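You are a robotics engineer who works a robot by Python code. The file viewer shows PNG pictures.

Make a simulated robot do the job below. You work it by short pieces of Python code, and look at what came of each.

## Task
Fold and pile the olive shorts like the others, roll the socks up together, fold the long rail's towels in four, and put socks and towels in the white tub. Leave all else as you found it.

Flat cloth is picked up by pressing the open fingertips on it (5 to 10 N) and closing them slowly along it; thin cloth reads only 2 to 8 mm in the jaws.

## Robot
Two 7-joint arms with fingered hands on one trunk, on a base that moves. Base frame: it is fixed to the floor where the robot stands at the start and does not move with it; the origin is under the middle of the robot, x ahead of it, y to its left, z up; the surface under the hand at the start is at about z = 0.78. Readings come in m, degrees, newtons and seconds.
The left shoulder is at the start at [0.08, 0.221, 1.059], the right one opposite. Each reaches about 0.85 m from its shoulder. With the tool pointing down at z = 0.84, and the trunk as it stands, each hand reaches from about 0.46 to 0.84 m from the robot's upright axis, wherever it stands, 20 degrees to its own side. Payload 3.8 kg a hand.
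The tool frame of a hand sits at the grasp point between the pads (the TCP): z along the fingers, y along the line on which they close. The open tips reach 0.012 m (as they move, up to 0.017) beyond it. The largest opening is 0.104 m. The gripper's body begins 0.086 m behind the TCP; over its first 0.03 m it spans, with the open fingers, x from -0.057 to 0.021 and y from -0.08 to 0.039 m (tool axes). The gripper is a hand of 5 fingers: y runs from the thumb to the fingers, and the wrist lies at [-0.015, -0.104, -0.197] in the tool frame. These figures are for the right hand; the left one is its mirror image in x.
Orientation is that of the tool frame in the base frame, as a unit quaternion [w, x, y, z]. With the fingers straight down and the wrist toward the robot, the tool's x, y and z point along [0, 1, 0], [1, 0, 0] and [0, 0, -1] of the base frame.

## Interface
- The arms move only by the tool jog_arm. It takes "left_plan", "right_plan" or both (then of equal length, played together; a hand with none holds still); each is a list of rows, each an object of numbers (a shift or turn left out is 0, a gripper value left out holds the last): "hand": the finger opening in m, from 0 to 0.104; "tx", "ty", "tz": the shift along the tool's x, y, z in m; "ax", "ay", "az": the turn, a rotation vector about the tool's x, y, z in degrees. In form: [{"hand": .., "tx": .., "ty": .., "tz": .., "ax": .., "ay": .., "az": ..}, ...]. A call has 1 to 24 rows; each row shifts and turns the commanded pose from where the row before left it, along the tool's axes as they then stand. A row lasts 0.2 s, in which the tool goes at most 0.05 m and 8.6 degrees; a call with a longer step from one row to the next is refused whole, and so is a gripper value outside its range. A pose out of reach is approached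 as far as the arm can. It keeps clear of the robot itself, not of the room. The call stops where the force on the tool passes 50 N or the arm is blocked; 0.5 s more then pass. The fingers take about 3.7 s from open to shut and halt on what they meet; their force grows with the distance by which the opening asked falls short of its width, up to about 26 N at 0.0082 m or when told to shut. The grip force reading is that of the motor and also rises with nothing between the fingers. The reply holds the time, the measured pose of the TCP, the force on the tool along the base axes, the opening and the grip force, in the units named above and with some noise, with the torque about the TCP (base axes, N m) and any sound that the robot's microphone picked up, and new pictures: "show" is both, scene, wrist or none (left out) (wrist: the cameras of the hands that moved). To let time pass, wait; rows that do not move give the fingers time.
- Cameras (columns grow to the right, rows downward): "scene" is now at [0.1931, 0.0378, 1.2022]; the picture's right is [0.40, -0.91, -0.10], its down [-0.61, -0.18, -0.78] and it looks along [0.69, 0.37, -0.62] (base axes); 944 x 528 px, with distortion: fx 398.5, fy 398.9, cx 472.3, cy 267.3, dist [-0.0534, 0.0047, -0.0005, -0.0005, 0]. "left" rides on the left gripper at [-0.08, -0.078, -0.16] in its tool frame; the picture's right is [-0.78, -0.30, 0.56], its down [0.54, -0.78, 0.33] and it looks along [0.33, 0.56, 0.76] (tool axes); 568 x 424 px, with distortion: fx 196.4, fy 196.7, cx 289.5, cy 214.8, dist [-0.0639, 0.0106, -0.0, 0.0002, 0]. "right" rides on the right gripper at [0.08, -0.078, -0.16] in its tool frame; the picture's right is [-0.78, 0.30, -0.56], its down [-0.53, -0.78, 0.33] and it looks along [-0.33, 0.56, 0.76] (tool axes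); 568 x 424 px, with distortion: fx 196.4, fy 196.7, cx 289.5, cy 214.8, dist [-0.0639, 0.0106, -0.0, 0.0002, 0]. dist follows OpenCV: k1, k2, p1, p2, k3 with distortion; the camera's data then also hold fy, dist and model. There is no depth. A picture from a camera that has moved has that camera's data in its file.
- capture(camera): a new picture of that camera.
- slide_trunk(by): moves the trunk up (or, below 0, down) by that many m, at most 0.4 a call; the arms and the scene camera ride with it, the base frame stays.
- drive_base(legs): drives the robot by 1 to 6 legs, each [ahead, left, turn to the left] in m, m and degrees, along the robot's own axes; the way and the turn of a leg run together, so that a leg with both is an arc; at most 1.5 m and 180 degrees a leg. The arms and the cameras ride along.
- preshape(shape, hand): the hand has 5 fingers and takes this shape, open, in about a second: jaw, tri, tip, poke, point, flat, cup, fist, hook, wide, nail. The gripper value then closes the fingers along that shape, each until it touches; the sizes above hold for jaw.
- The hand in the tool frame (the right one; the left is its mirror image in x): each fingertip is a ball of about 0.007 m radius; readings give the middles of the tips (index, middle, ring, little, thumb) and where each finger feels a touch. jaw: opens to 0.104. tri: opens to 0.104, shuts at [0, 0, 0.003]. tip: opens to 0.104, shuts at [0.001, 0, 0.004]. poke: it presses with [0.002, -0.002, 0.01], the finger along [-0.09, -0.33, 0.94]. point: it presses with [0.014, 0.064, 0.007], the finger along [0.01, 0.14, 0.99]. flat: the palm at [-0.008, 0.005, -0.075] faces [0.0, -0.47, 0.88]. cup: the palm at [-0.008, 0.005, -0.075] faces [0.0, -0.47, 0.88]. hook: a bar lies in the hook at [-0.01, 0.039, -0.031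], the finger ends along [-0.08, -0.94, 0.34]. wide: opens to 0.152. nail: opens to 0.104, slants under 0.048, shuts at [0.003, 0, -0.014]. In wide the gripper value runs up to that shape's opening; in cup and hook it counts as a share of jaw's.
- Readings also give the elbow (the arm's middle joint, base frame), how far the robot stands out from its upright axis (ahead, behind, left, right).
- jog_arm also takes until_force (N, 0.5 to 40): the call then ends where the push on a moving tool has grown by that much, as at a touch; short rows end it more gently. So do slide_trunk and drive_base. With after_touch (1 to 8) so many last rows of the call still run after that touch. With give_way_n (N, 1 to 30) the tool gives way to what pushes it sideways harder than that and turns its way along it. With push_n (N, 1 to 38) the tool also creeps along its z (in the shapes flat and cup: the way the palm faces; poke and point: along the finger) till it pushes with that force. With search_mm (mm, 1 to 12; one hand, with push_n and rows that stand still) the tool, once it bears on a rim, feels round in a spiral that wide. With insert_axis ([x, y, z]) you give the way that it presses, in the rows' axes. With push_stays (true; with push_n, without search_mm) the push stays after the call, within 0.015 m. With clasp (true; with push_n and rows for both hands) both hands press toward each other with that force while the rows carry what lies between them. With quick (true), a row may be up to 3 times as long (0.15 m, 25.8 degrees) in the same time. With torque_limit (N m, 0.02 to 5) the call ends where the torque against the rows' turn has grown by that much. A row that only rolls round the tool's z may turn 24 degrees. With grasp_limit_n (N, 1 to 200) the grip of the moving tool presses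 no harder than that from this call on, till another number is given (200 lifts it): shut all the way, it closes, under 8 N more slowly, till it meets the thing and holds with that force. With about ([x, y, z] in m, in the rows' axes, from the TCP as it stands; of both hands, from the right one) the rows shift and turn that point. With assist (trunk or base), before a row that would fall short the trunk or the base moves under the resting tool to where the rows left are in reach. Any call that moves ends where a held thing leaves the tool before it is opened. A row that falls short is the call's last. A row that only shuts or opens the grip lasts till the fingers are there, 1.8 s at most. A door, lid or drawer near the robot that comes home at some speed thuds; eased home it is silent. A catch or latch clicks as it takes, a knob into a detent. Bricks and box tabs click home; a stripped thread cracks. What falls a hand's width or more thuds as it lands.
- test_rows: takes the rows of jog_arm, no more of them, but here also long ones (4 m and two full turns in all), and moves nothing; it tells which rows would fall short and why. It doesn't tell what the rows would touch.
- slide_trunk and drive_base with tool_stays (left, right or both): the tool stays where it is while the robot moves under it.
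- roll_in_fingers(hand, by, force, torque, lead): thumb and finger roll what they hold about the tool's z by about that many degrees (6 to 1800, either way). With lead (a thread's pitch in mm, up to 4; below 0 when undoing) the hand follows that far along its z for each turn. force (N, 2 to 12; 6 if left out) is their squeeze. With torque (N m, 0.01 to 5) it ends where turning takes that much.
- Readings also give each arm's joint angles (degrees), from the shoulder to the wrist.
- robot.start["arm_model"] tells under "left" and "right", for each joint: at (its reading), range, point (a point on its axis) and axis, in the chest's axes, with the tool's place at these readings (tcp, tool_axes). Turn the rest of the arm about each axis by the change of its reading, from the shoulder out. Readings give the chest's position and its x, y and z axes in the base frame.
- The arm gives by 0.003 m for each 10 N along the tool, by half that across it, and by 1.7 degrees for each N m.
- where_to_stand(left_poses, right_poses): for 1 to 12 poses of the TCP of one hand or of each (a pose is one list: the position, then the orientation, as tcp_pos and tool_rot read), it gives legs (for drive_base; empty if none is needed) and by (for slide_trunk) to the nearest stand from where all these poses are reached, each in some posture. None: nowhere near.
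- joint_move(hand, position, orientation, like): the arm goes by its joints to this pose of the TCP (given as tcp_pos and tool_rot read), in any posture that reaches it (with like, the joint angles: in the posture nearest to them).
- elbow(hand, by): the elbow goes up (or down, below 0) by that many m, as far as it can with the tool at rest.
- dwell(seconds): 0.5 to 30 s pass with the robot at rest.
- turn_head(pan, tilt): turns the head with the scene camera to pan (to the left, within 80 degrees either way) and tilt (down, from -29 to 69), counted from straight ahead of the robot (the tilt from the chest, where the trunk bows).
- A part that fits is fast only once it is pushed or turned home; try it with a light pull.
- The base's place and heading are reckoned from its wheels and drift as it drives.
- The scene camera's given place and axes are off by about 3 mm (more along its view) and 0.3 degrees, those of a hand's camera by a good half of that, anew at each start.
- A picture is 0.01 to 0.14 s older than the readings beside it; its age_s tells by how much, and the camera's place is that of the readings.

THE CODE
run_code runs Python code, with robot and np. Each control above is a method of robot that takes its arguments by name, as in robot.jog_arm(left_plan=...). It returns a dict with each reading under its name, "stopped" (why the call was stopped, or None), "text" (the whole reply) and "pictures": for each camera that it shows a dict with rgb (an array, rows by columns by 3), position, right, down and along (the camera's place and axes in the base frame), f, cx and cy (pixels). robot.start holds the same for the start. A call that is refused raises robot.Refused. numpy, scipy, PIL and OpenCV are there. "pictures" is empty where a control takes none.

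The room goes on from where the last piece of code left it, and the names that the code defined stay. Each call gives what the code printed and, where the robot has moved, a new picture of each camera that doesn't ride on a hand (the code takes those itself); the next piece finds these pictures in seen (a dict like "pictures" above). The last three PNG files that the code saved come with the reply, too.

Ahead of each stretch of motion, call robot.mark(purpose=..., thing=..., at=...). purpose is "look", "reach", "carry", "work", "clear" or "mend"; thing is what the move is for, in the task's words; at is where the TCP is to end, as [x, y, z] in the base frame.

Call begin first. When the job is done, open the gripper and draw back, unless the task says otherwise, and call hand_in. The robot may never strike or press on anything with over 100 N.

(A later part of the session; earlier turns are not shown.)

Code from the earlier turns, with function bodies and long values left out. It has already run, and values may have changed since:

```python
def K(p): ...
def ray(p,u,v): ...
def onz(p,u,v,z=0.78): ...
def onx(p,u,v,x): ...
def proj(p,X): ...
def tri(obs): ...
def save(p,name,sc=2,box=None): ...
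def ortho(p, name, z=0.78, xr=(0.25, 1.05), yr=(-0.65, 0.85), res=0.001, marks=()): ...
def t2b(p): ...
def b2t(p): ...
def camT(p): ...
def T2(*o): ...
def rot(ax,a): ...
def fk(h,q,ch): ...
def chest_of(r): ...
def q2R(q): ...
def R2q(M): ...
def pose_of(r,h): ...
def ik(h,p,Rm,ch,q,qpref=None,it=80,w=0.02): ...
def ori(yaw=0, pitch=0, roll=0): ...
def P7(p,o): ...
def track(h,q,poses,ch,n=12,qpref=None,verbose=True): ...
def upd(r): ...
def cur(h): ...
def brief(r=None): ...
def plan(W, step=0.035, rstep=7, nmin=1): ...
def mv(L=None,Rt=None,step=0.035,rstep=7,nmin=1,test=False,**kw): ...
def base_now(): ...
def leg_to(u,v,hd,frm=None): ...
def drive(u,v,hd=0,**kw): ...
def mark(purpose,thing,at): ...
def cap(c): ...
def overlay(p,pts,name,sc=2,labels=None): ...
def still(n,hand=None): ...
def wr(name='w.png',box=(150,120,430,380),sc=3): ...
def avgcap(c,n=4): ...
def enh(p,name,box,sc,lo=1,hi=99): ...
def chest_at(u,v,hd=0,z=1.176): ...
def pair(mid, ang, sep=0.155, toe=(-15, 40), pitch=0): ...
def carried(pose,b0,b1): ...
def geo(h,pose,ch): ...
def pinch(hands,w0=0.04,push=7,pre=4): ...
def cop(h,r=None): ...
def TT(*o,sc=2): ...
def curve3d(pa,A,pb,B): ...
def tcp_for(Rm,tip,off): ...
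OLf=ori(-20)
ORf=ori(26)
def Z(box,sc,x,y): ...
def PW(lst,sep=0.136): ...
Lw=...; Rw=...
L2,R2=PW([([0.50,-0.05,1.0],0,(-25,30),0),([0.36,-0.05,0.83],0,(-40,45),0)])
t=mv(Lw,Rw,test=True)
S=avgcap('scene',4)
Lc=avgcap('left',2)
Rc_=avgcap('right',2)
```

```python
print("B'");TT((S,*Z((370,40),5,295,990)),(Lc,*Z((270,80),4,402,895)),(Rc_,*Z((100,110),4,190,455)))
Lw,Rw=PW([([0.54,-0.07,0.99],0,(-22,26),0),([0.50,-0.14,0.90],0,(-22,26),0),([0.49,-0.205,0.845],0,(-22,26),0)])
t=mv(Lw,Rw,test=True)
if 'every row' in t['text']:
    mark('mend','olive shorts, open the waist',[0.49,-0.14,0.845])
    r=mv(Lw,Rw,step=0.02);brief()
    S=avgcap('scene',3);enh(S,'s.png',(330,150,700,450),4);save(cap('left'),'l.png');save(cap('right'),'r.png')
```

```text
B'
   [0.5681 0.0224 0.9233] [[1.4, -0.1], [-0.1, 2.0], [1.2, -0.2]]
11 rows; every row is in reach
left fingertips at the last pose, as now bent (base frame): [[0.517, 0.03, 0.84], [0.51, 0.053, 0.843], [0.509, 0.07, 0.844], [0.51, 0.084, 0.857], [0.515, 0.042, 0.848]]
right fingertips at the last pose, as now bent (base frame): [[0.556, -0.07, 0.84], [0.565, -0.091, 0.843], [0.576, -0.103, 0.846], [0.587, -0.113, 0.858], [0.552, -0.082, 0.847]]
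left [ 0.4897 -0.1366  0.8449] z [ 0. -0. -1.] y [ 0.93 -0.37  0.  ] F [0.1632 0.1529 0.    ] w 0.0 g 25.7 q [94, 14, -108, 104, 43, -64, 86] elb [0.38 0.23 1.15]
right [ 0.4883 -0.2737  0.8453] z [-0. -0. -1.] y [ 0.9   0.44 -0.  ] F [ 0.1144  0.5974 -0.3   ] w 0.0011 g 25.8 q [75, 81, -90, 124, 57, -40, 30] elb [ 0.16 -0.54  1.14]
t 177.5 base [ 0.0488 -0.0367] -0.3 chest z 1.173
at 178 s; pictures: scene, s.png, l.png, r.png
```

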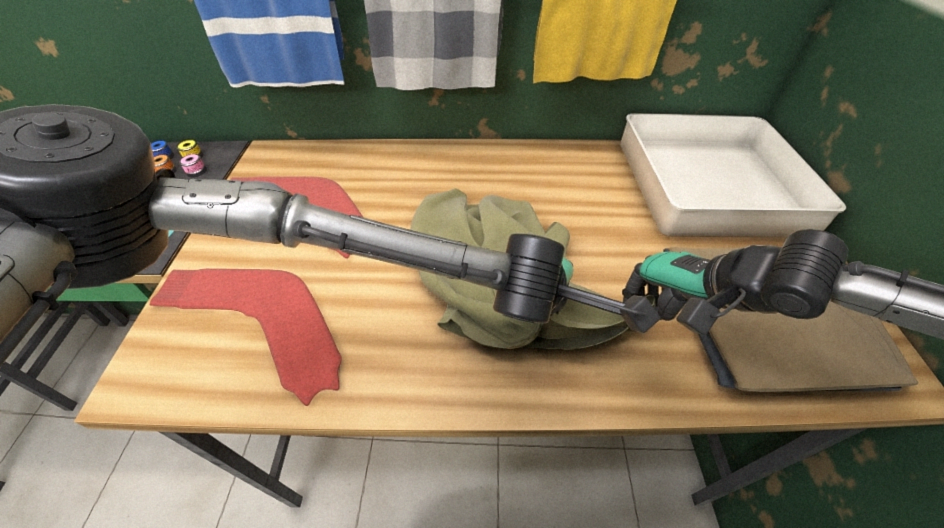

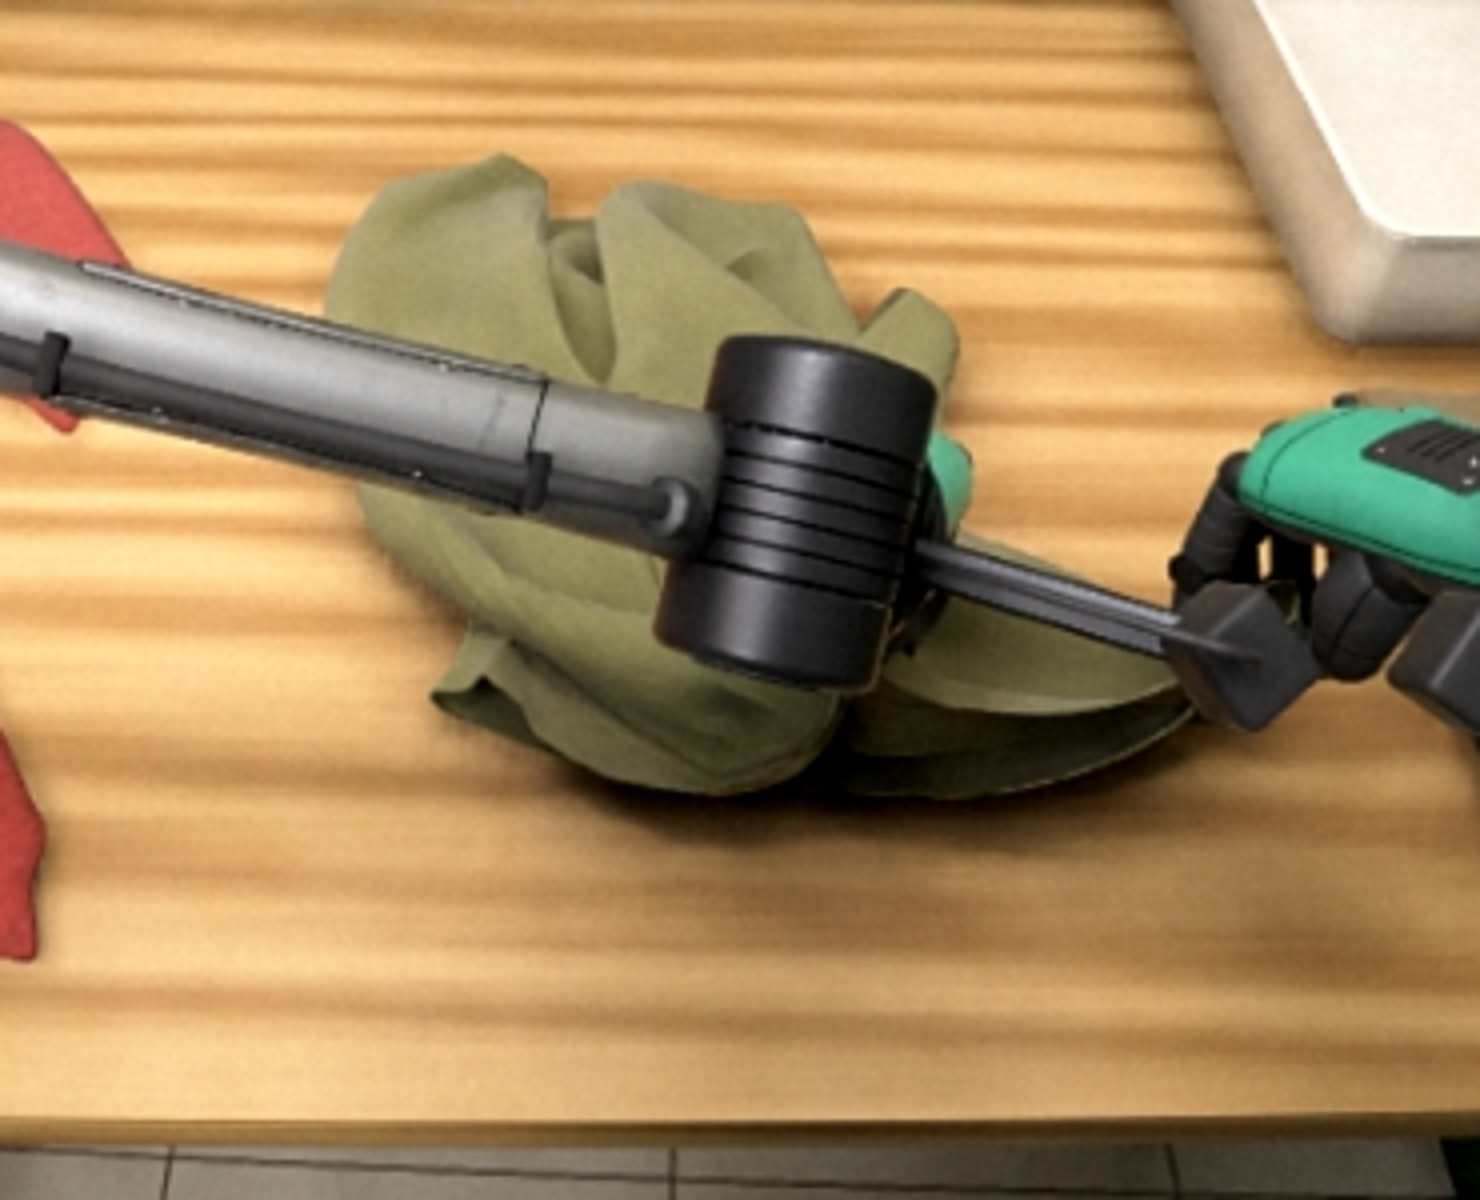

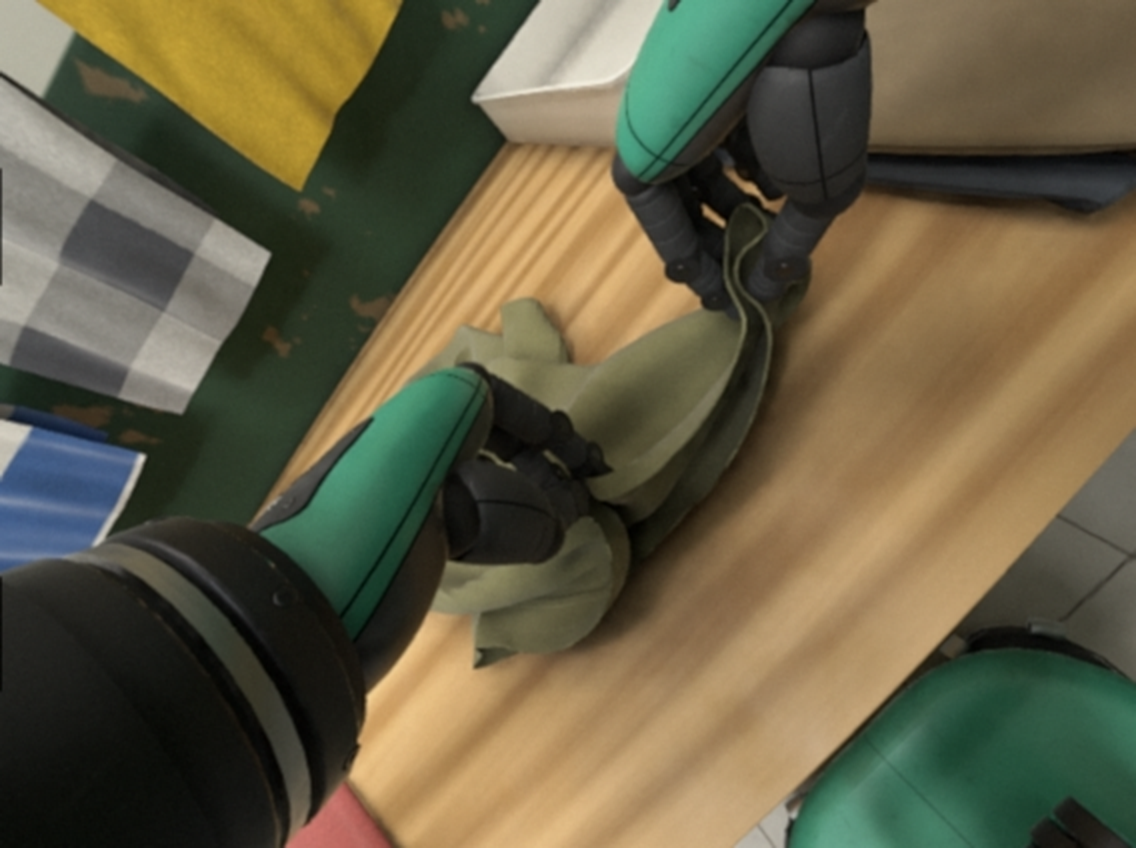

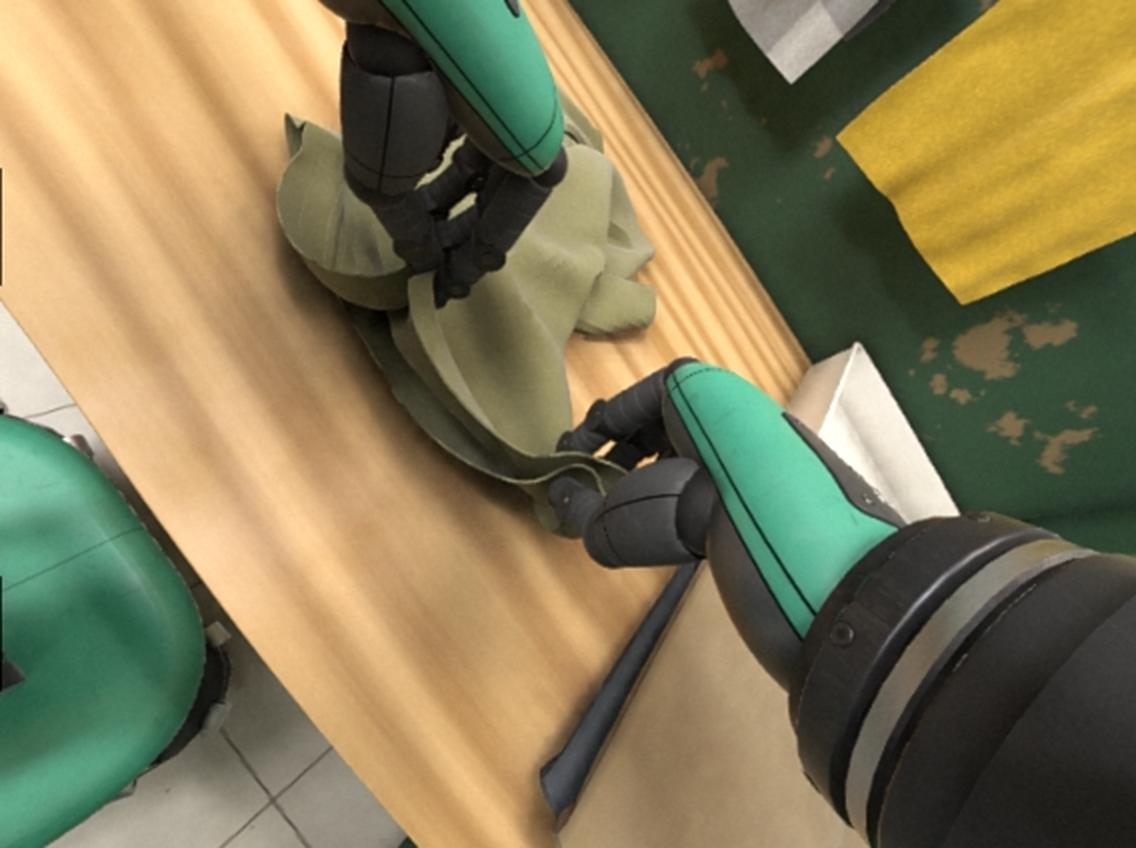

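```python
print(brief())
```

```text
left [ 0.4897 -0.1366  0.8449] z [ 0. -0. -1.] y [ 0.93 -0.37  0.  ] F [0.1632 0.1529 0.    ] w 0.0 g 25.7 q [94, 14, -108, 104, 43, -64, 86] elb [0.38 0.23 1.15]
right [ 0.4883 -0.2737  0.8453] z [-0. -0. -1.] y [ 0.9   0.44 -0.  ] F [ 0.1144  0.5974 -0.3   ] w 0.0011 g 25.8 q [75, 81, -90, 124, 57, -40, 30] elb [ 0.16 -0.54  1.14]
t 177.5 base [ 0.0488 -0.0367] -0.3 chest z 1.173
None
at 178 s; pictures: none, as the robot has not moved
```

```python
S=cap('scene');save(S,'s.png',2)
Lc=cap('left');Rc=cap('right');save(Lc,'l.png',2);save(Rc,'r.png',2)
```

```text
at 178 s; pictures: s.png, l.png, r.png
```

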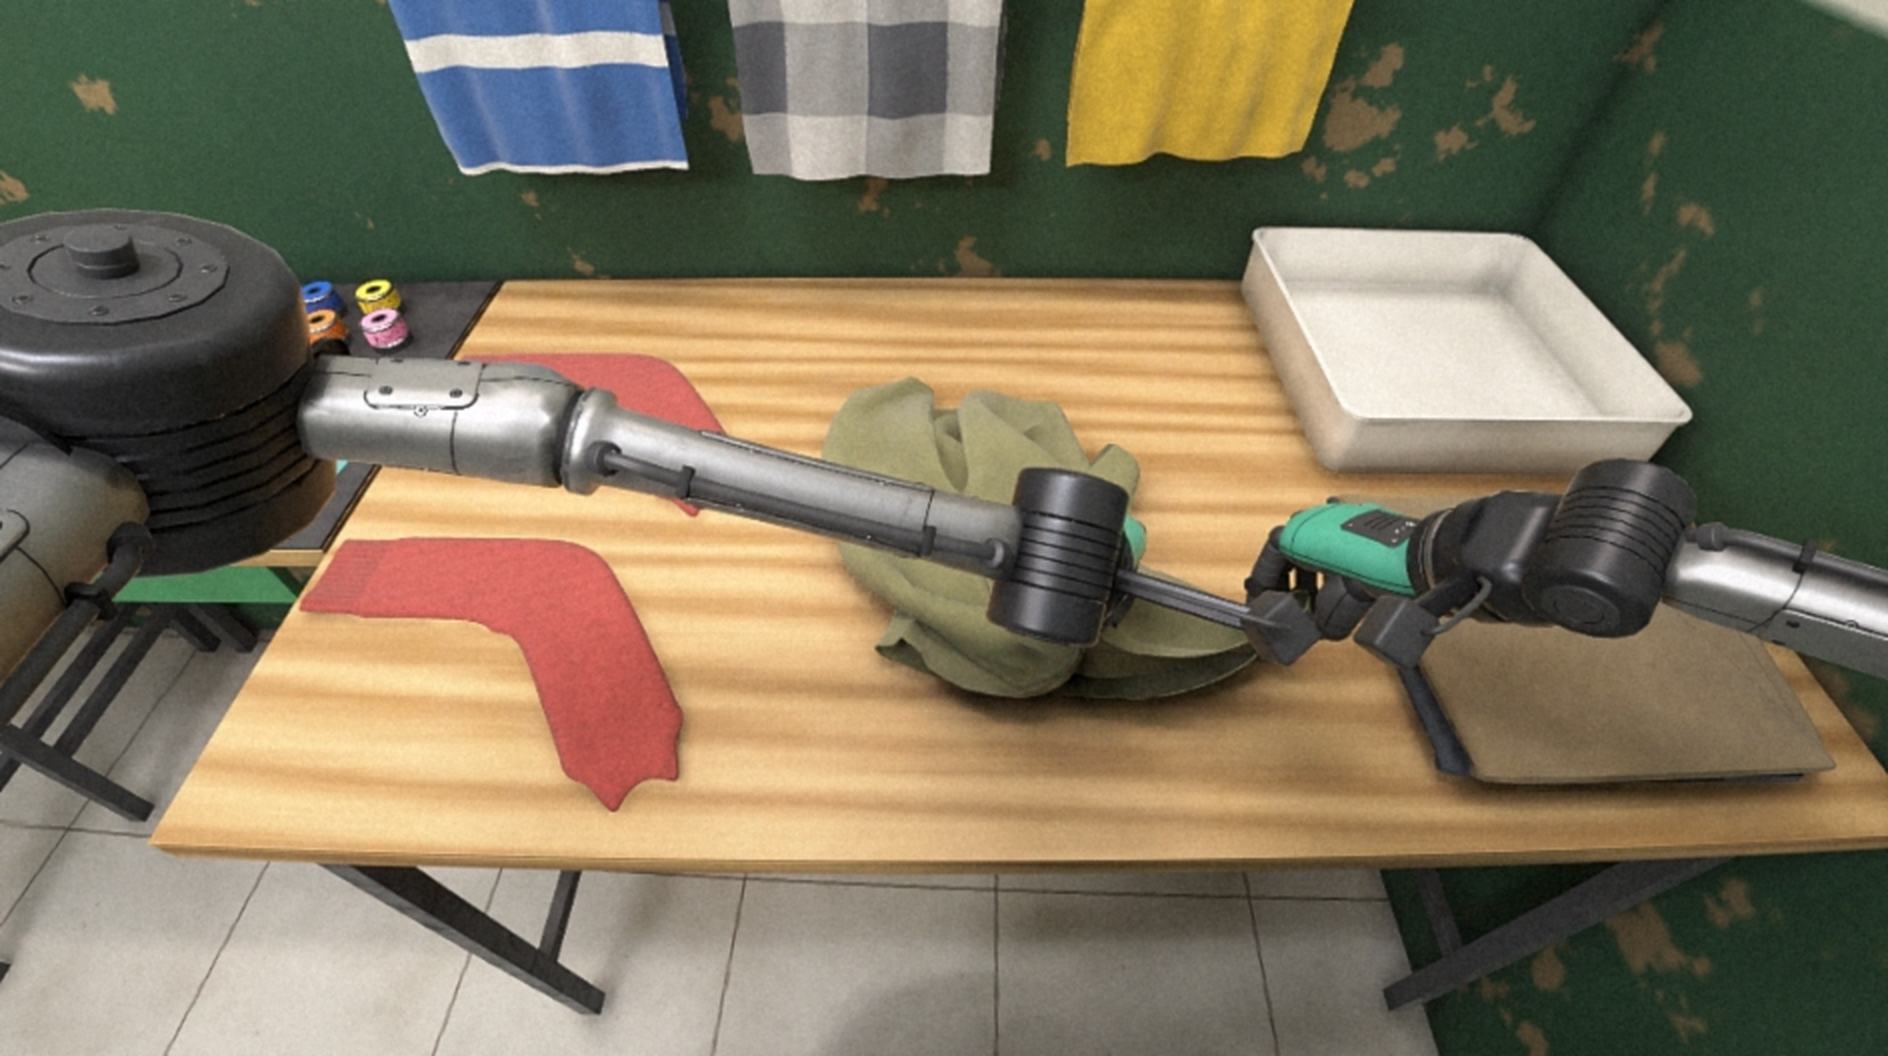

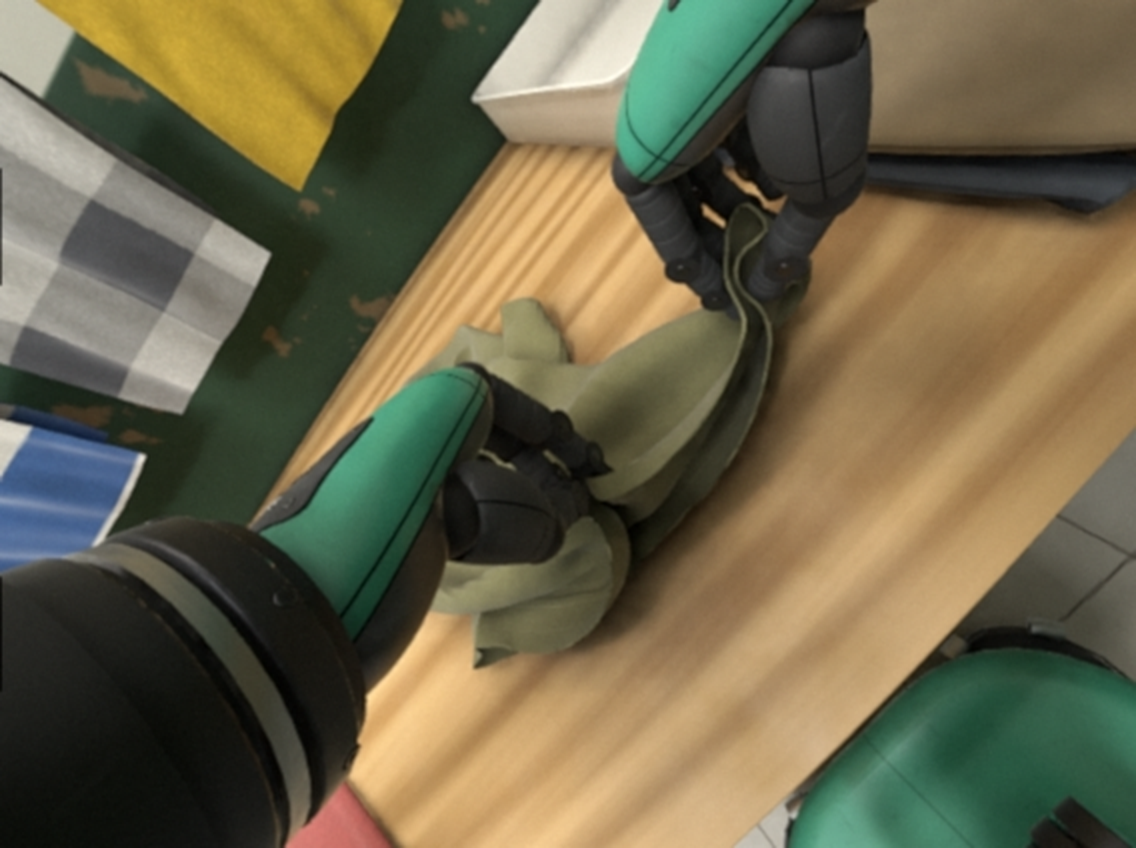

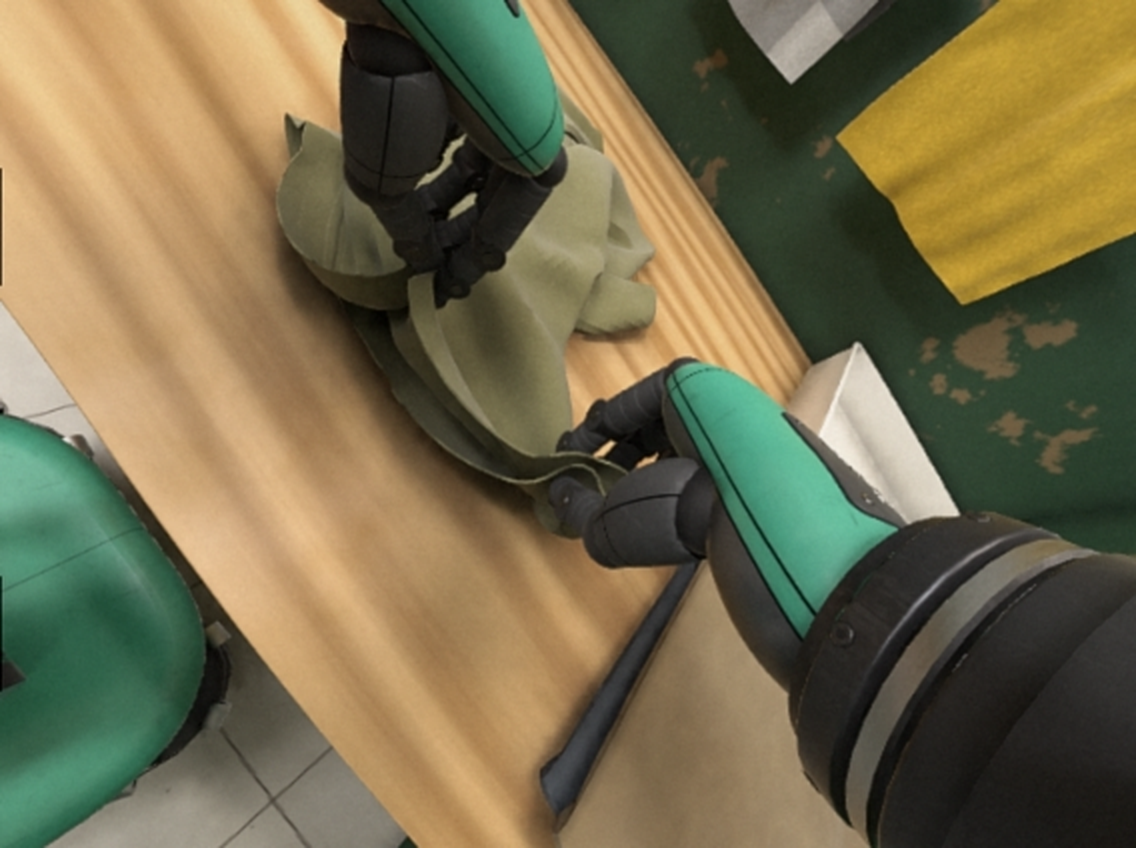

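```python
S=avgcap('scene',6);Lc=avgcap('left',6);Rc=avgcap('right',6)
enh(S,'s.png',(400,260,580,370),9)
enh(Lc,'l.png',(200,230,350,350),9)
enh(Rc,'r.png',(120,40,270,180),8)
TT((S,878,650),(Lc,476,668),(Rc,286,114))
```

```text
[0.5092 0.0152 0.794 ] [[0.3, 0.7], [-1.2, 1.2], [1.6, 1.2]]
at 178 s; pictures: s.png, l.png, r.png
```

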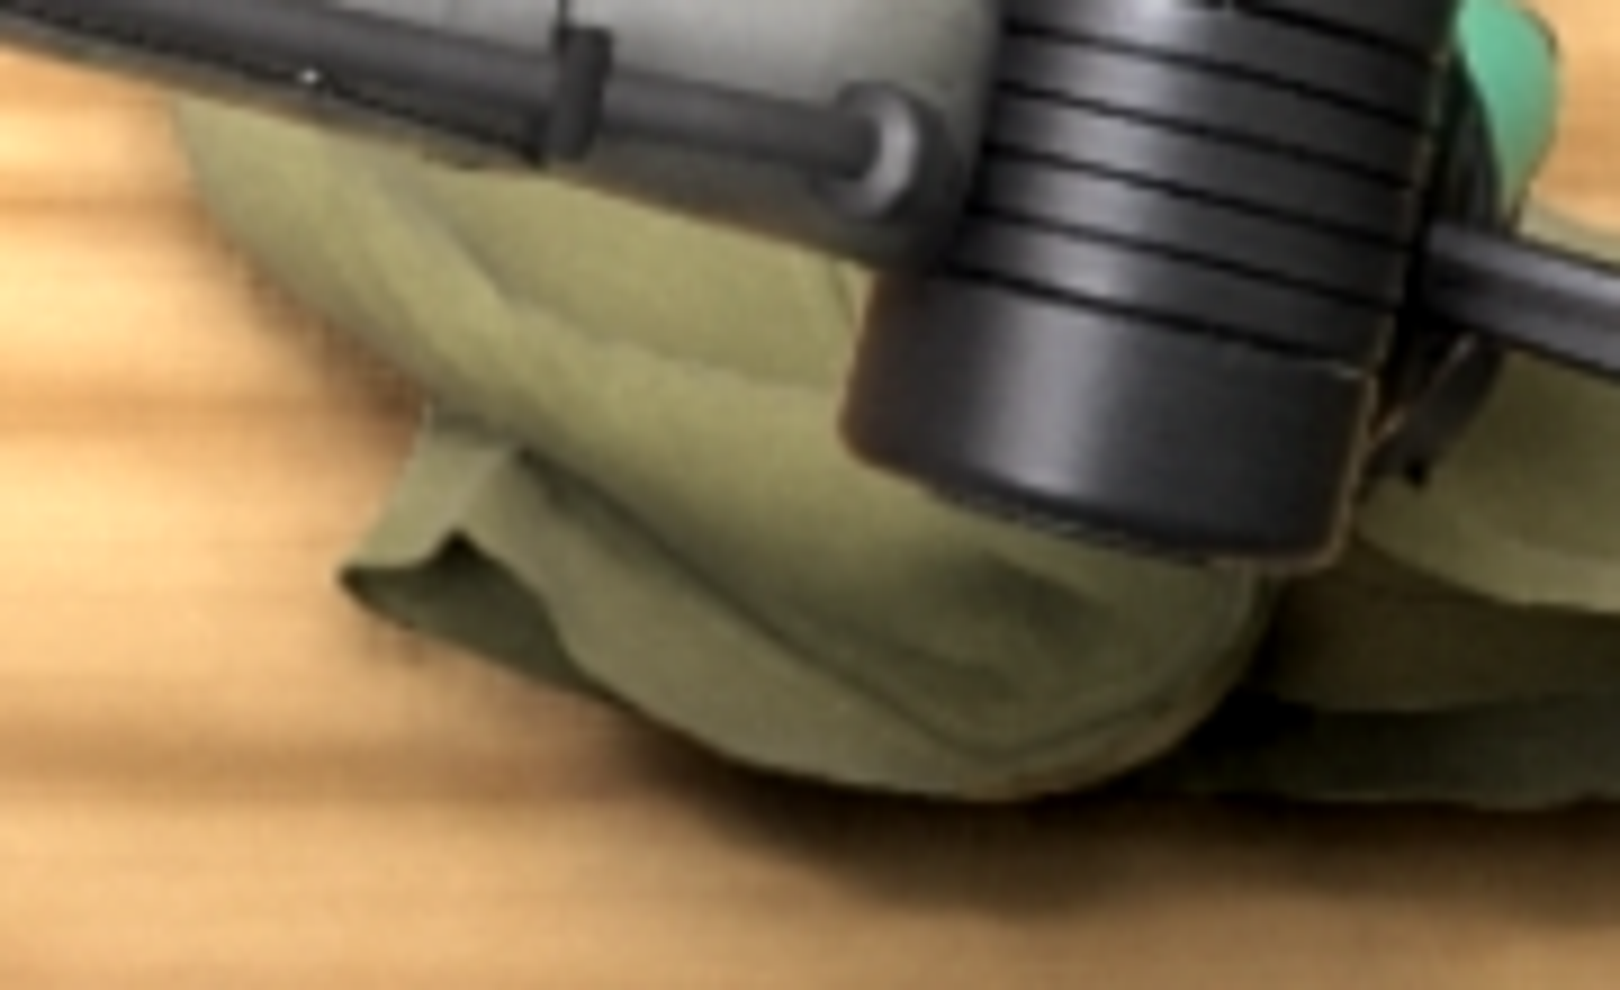

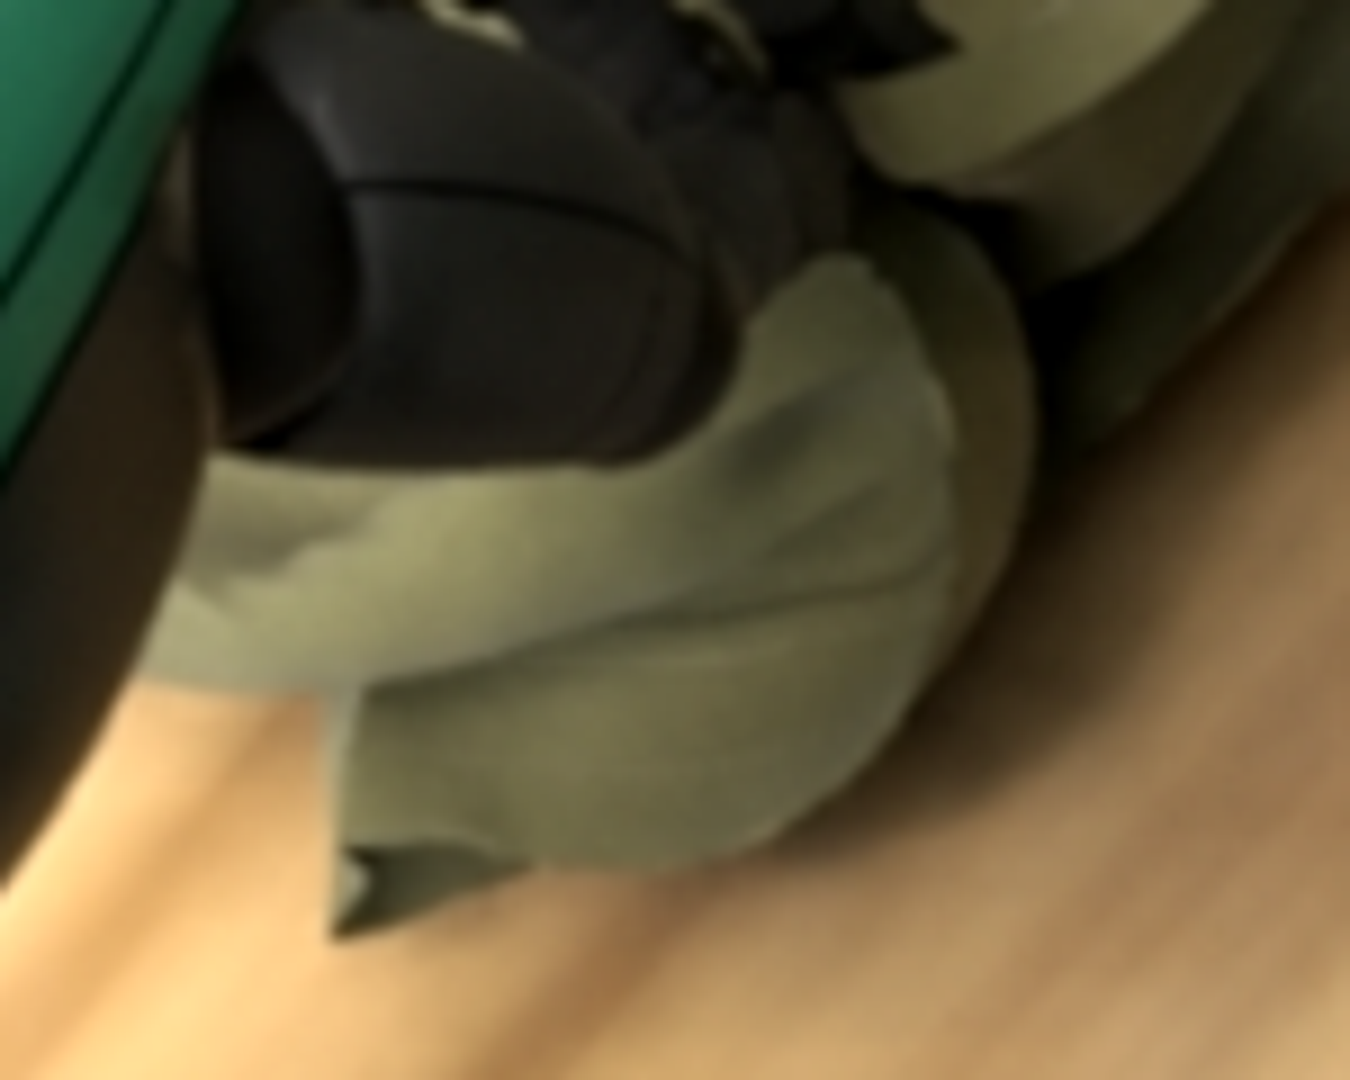

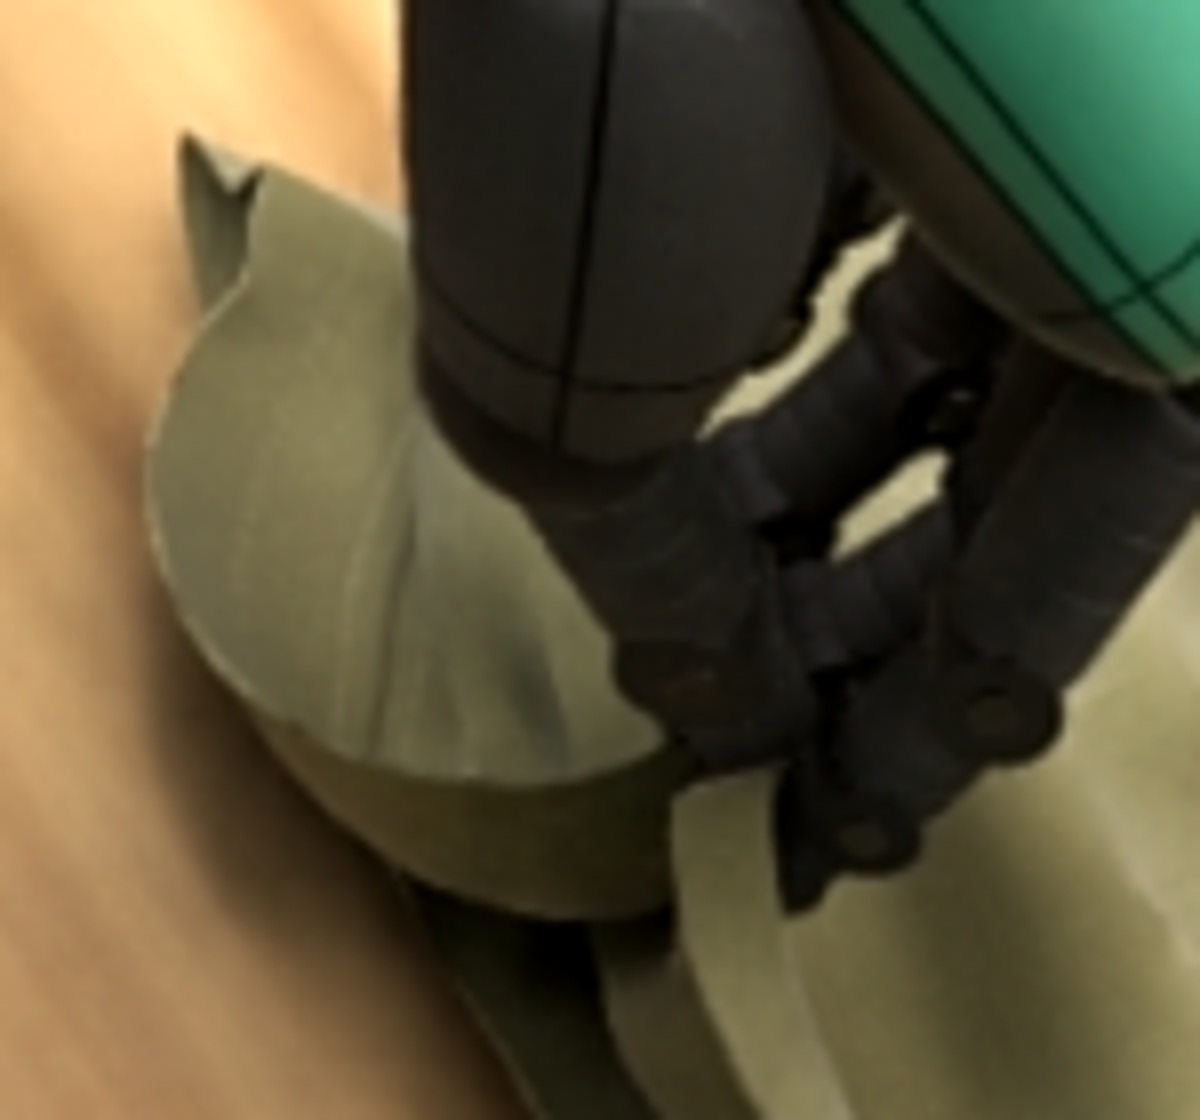

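```python
import time
TT((S,2*447.8,2*305.6),(Lc,2*235.8,2*307.2))
TT((S,2*450.9,2*318.9),(Lc,2*238.9,2*324.2),(Rc,2*152.9,2*61))
pl,Rl=cur('left');pr,Rr=cur('right')
Lw=[(pl+[0,0,0.06],Rl,0.05),((0.49,0.05,0.97),ori(-20,0,-20),0.06),((0.50,0.24,1.0),ori(-15,0,-55),0.07)]
Rw=[(pr+[0,0,0.07],Rr,0.05),((0.50,-0.17,0.93),ori(55),0.06),((0.52,-0.01,0.89),ori(85),0.06)]
t=mv(Lw,Rw,test=True)
```

```text
   [0.5484 0.0044 0.7862] [[0.0, 1.8], [-1.4, -1.2]]
   [ 0.5117 -0.003   0.8049] [[0.3, 1.4], [-1.4, 0.8], [1.9, 0.8]]
14 rows; every row is in reach
left fingertips at the last pose, as now bent (base frame): [[0.398, 0.388, 1.008], [0.389, 0.403, 0.991], [0.386, 0.414, 0.978], [0.385, 0.433, 0.974], [0.394, 0.402, 1.003]]
right fingertips at the last pose, as now bent (base frame): [[0.48, 0.182, 0.884], [0.502, 0.18, 0.887], [0.518, 0.182, 0.89], [0.533, 0.187, 0.902], [0.488, 0.173, 0.891]]
at 178 s; pictures: scene
```

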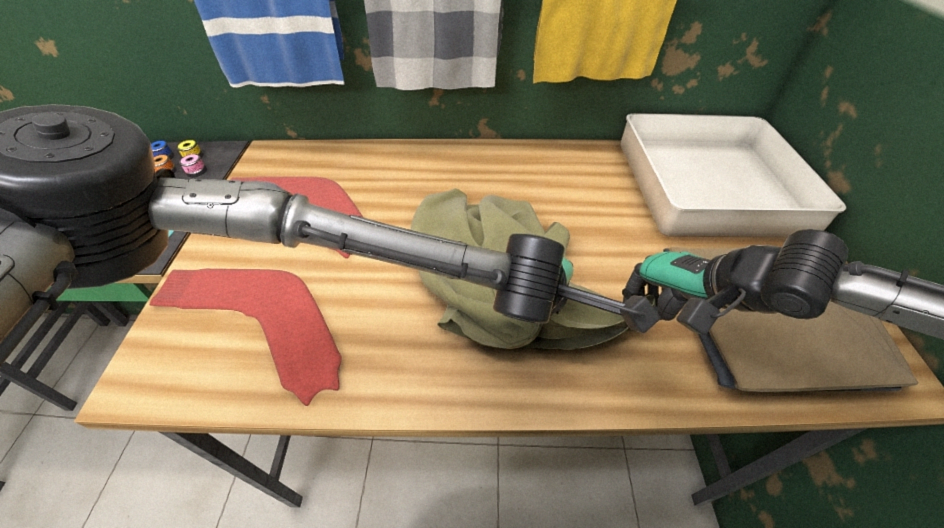

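```python
mark('mend','olive shorts',(0.52,-0.01,0.89))
r=upd(robot.jog_arm(left_plan=still(1,0.045)+still(1),right_plan=still(1,0.045)+still(1)))
print(r['left_opening'] if 'left_opening' in r else [k for k in r]);brief()
r=mv(Lw,Rw);brief();print(r['stopped'])
S=avgcap('scene',4);Lc=avgcap('left',4);Rc=avgcap('right',4);save(S,'s.png',2);save(Lc,'l.png',2);save(Rc,'r.png',2)
```

```text
['stopped', 'text', 't', 'left_tcp_pos', 'left_tool_rot', 'left_force', 'left_mean force', 'left_wrist_torque', 'left_grip_width', 'left_grasp_force', 'left_shape', 'left_fingertips', 'left_joint angles', 'left_elbow', 'right_tcp_pos', 'right_tool_rot', 'right_force', 'right_mean force', 'right_wrist_torque', 'right_grip_width', 'right_grasp_force', 'right_shape', 'right_fingertips', 'right_joint angles', 'right_elbow', "left joints allow a turn about the tool's z of", "right joints allow a turn about the tool's z of", 'trunk travel left (down, up)', 'robot x, y, heading', 'stands out', 'chest position', 'chest axes', 'head pan, tilt', 'stops so far', 'pictures']
left [ 0.4899 -0.1368  0.8445] z [ 0. -0. -1.] y [ 0.93 -0.37  0.  ] F [ 0.0694  0.1876 -0.2   ] w 0.0459 g 0.1 q [94, 14, -108, 104, 43, -64, 86] elb [0.38 0.23 1.15]
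right [ 0.4886 -0.2739  0.8456] z [-0. -0. -1.] y [ 0.9   0.44 -0.  ] F [-0.1632 -0.1529  0.    ] w 0.0456 g 0.1 q [75, 81, -90, 124, 57, -40, 30] elb [ 0.16 -0.54  1.14]
t 179.2 base [ 0.0488 -0.0367] -0.3 chest z 1.173
left [0.5013 0.2401 1.0013] z [-0.21 -0.79 -0.58] y [ 0.97 -0.26  0.  ] F [ 1.5006 -0.5551  0.3   ] w 0.0717 g 0.0 q [90, 89, -94, 103, 150, -49, -13] elb [0.12 0.48 1.16]
right [ 0.5211 -0.0098  0.8894] z [ 0. -0. -1.] y [ 0.09  1.   -0.  ] F [-0.0103 -0.3161  0.1   ] w 0.0577 g 0.0 q [83, 33, -86, 95, 95, -54, -29] elb [ 0.35 -0.39  1.11]
t 183.1 base [ 0.0488 -0.0367] -0.3 chest z 1.1737
None
at 183 s; pictures: scene, s.png, l.png, r.png
```

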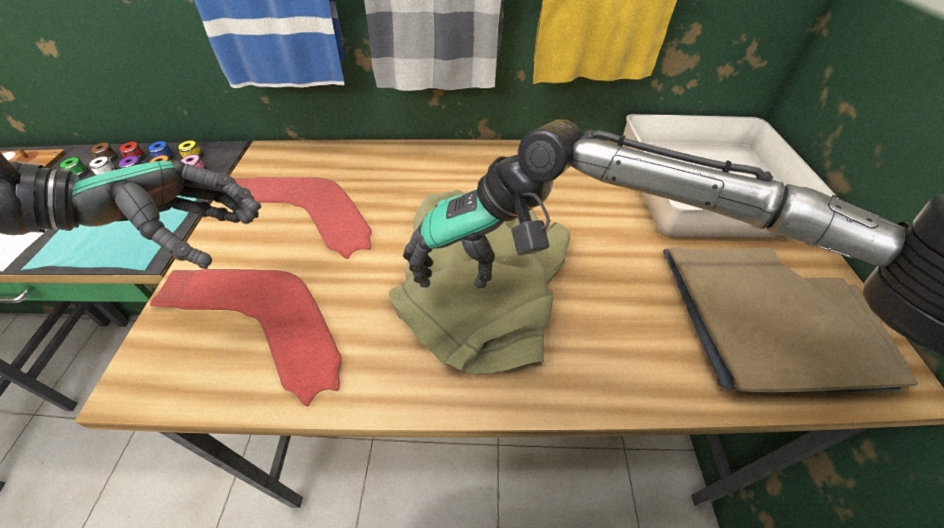

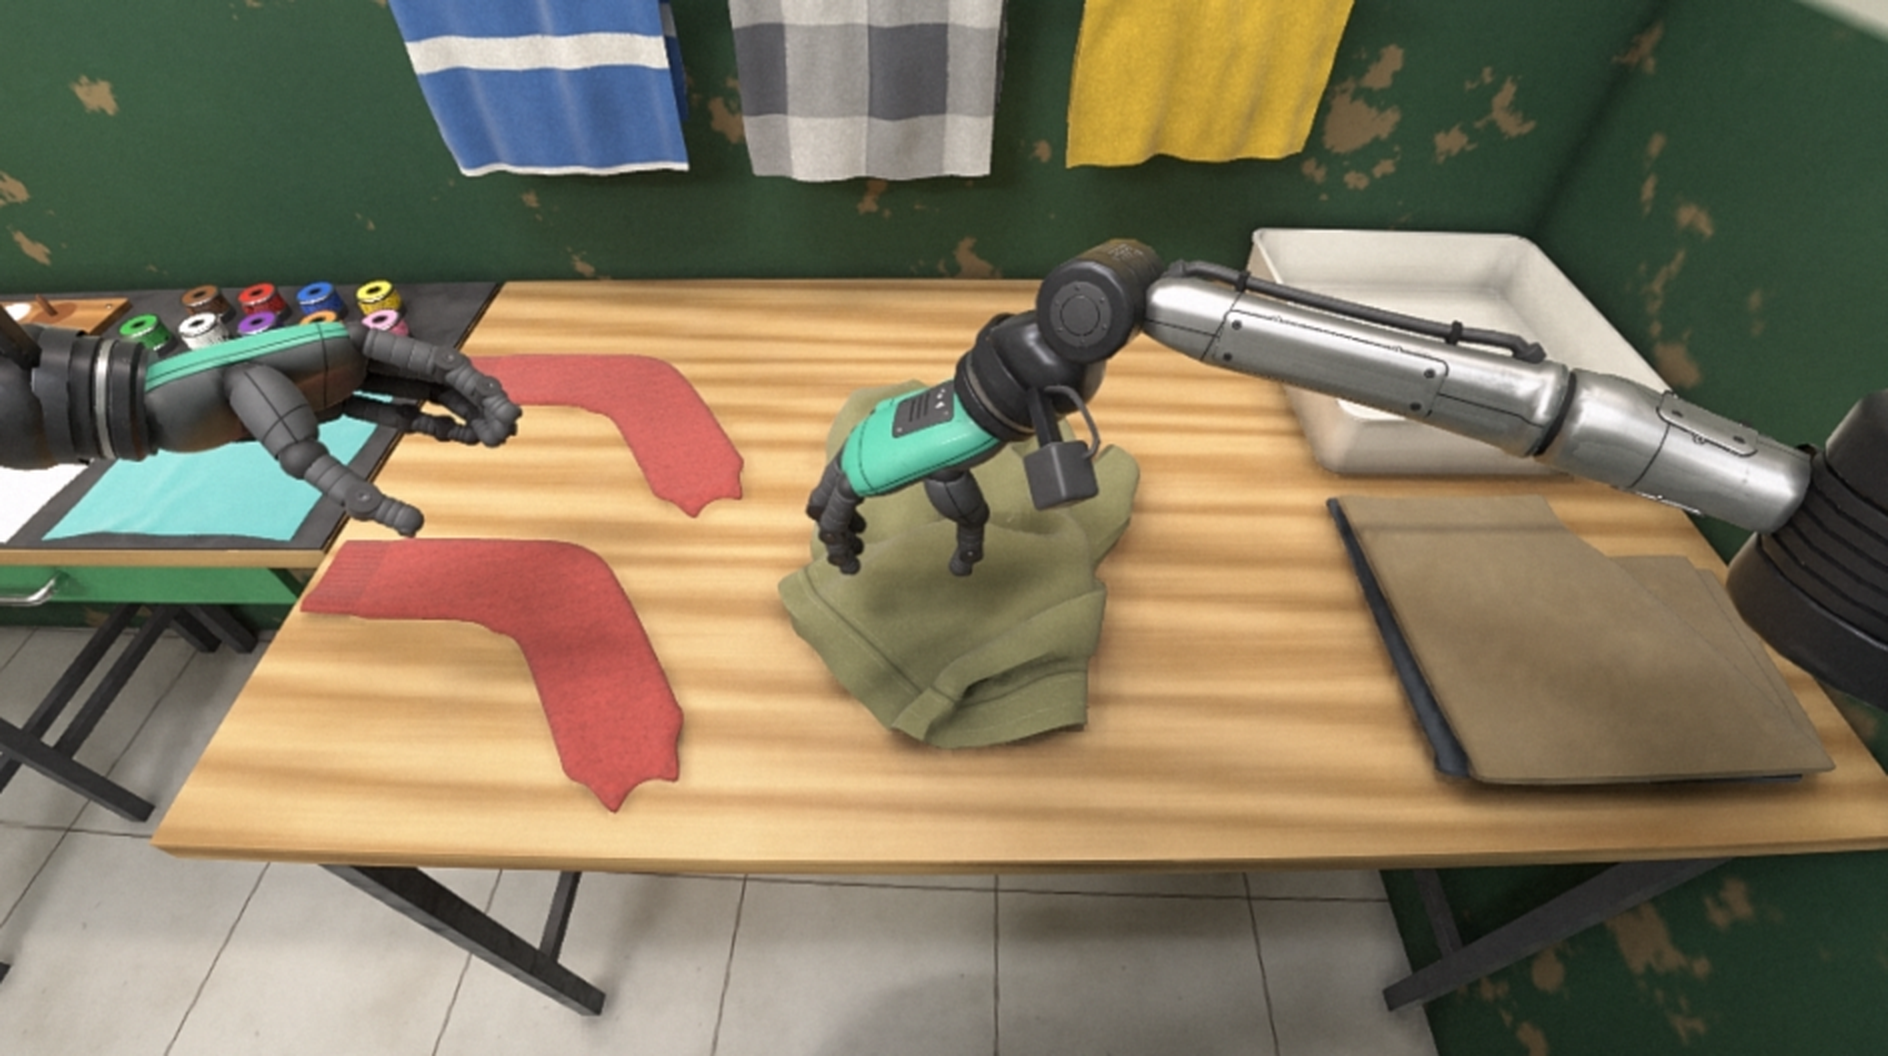

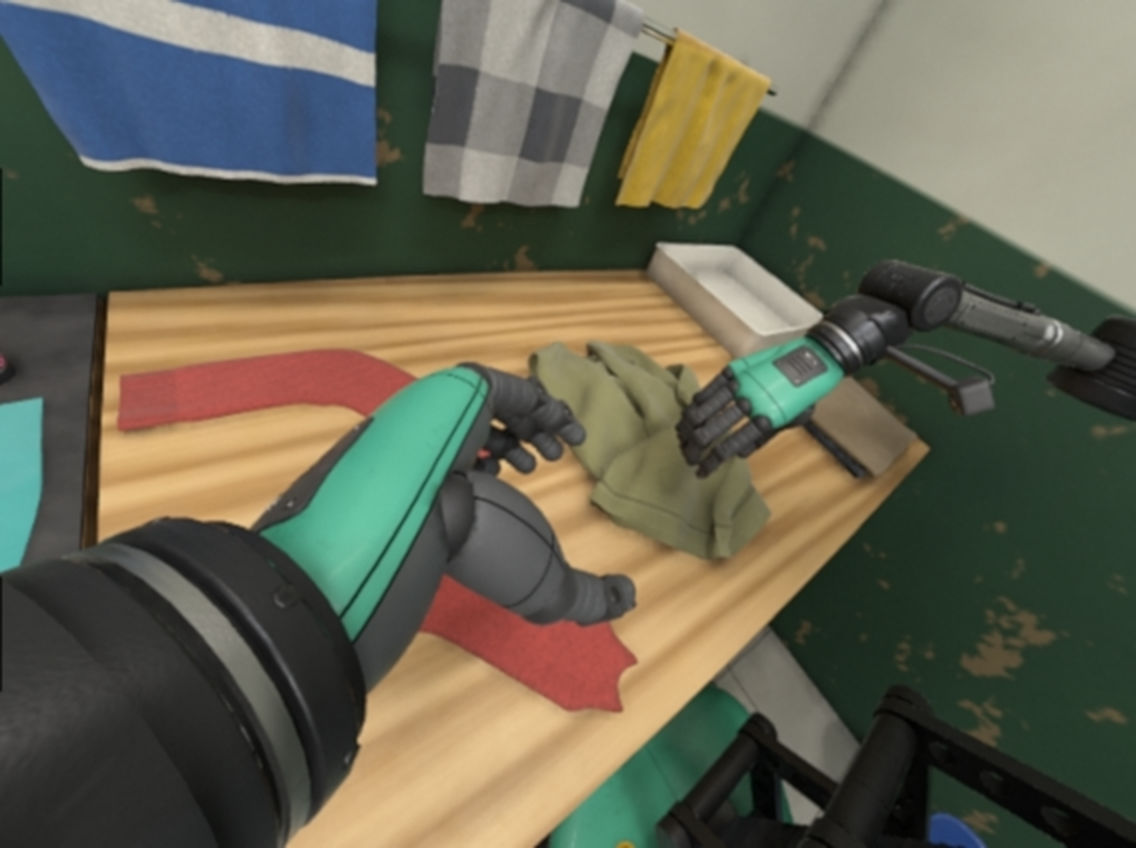

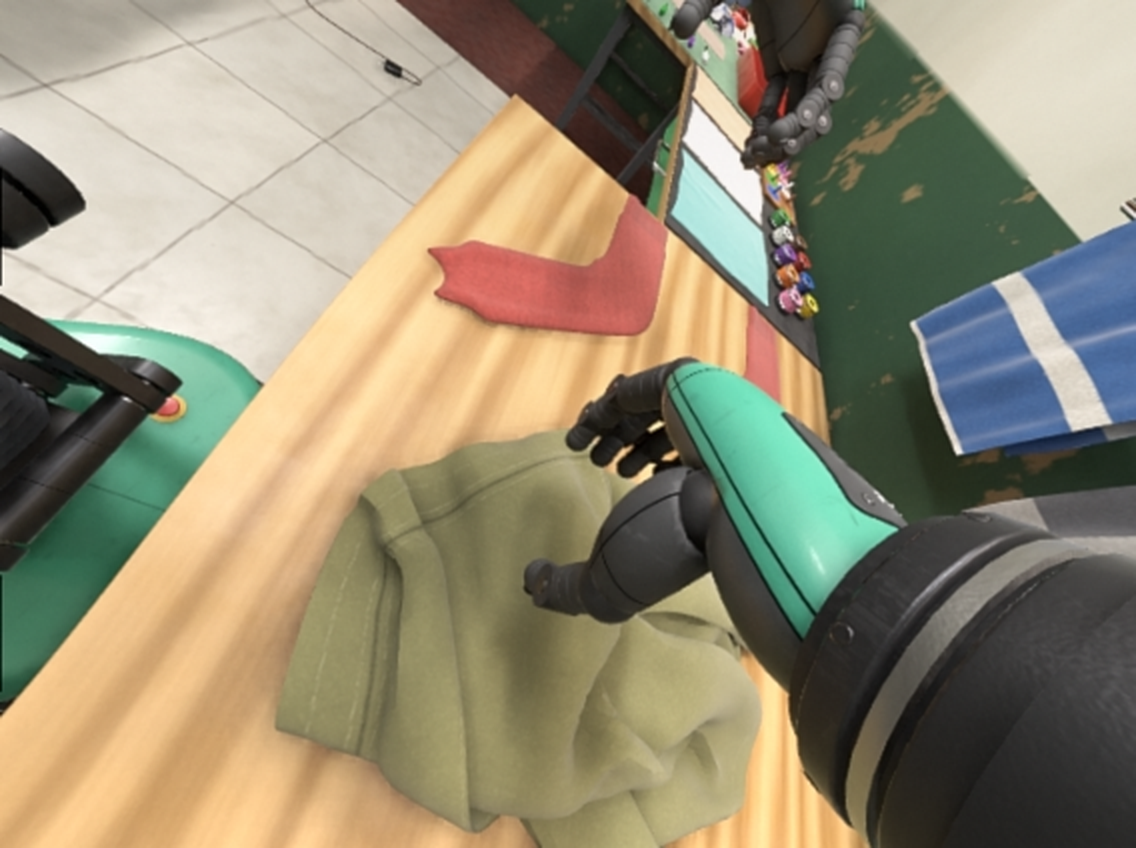

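```python
ortho(S,'o.png',0.785,(0.33,0.95),(-0.35,0.3),0.0006)
enh(S,'s.png',(370,180,590,390),6)
enh(Lc,'l.png',(250,160,400,300),8)
print(onz(S,390,294,0.785),onz(S,543,362,0.785))
TT((S,779,588),(Lc,590,500))
TT((S,1086,727),(Rc,277,729))
```

```text
[0.5765 0.1001 0.785 ] [ 0.4542 -0.1353  0.785 ]
   [0.5741 0.0991 0.7905] [[0.4, -0.9], [-0.0, 0.7]]
   [ 0.4511 -0.1362  0.7868] [[1.1, -0.2], [0.8, -1.9]]
at 183 s; pictures: o.png, s.png, l.png
```

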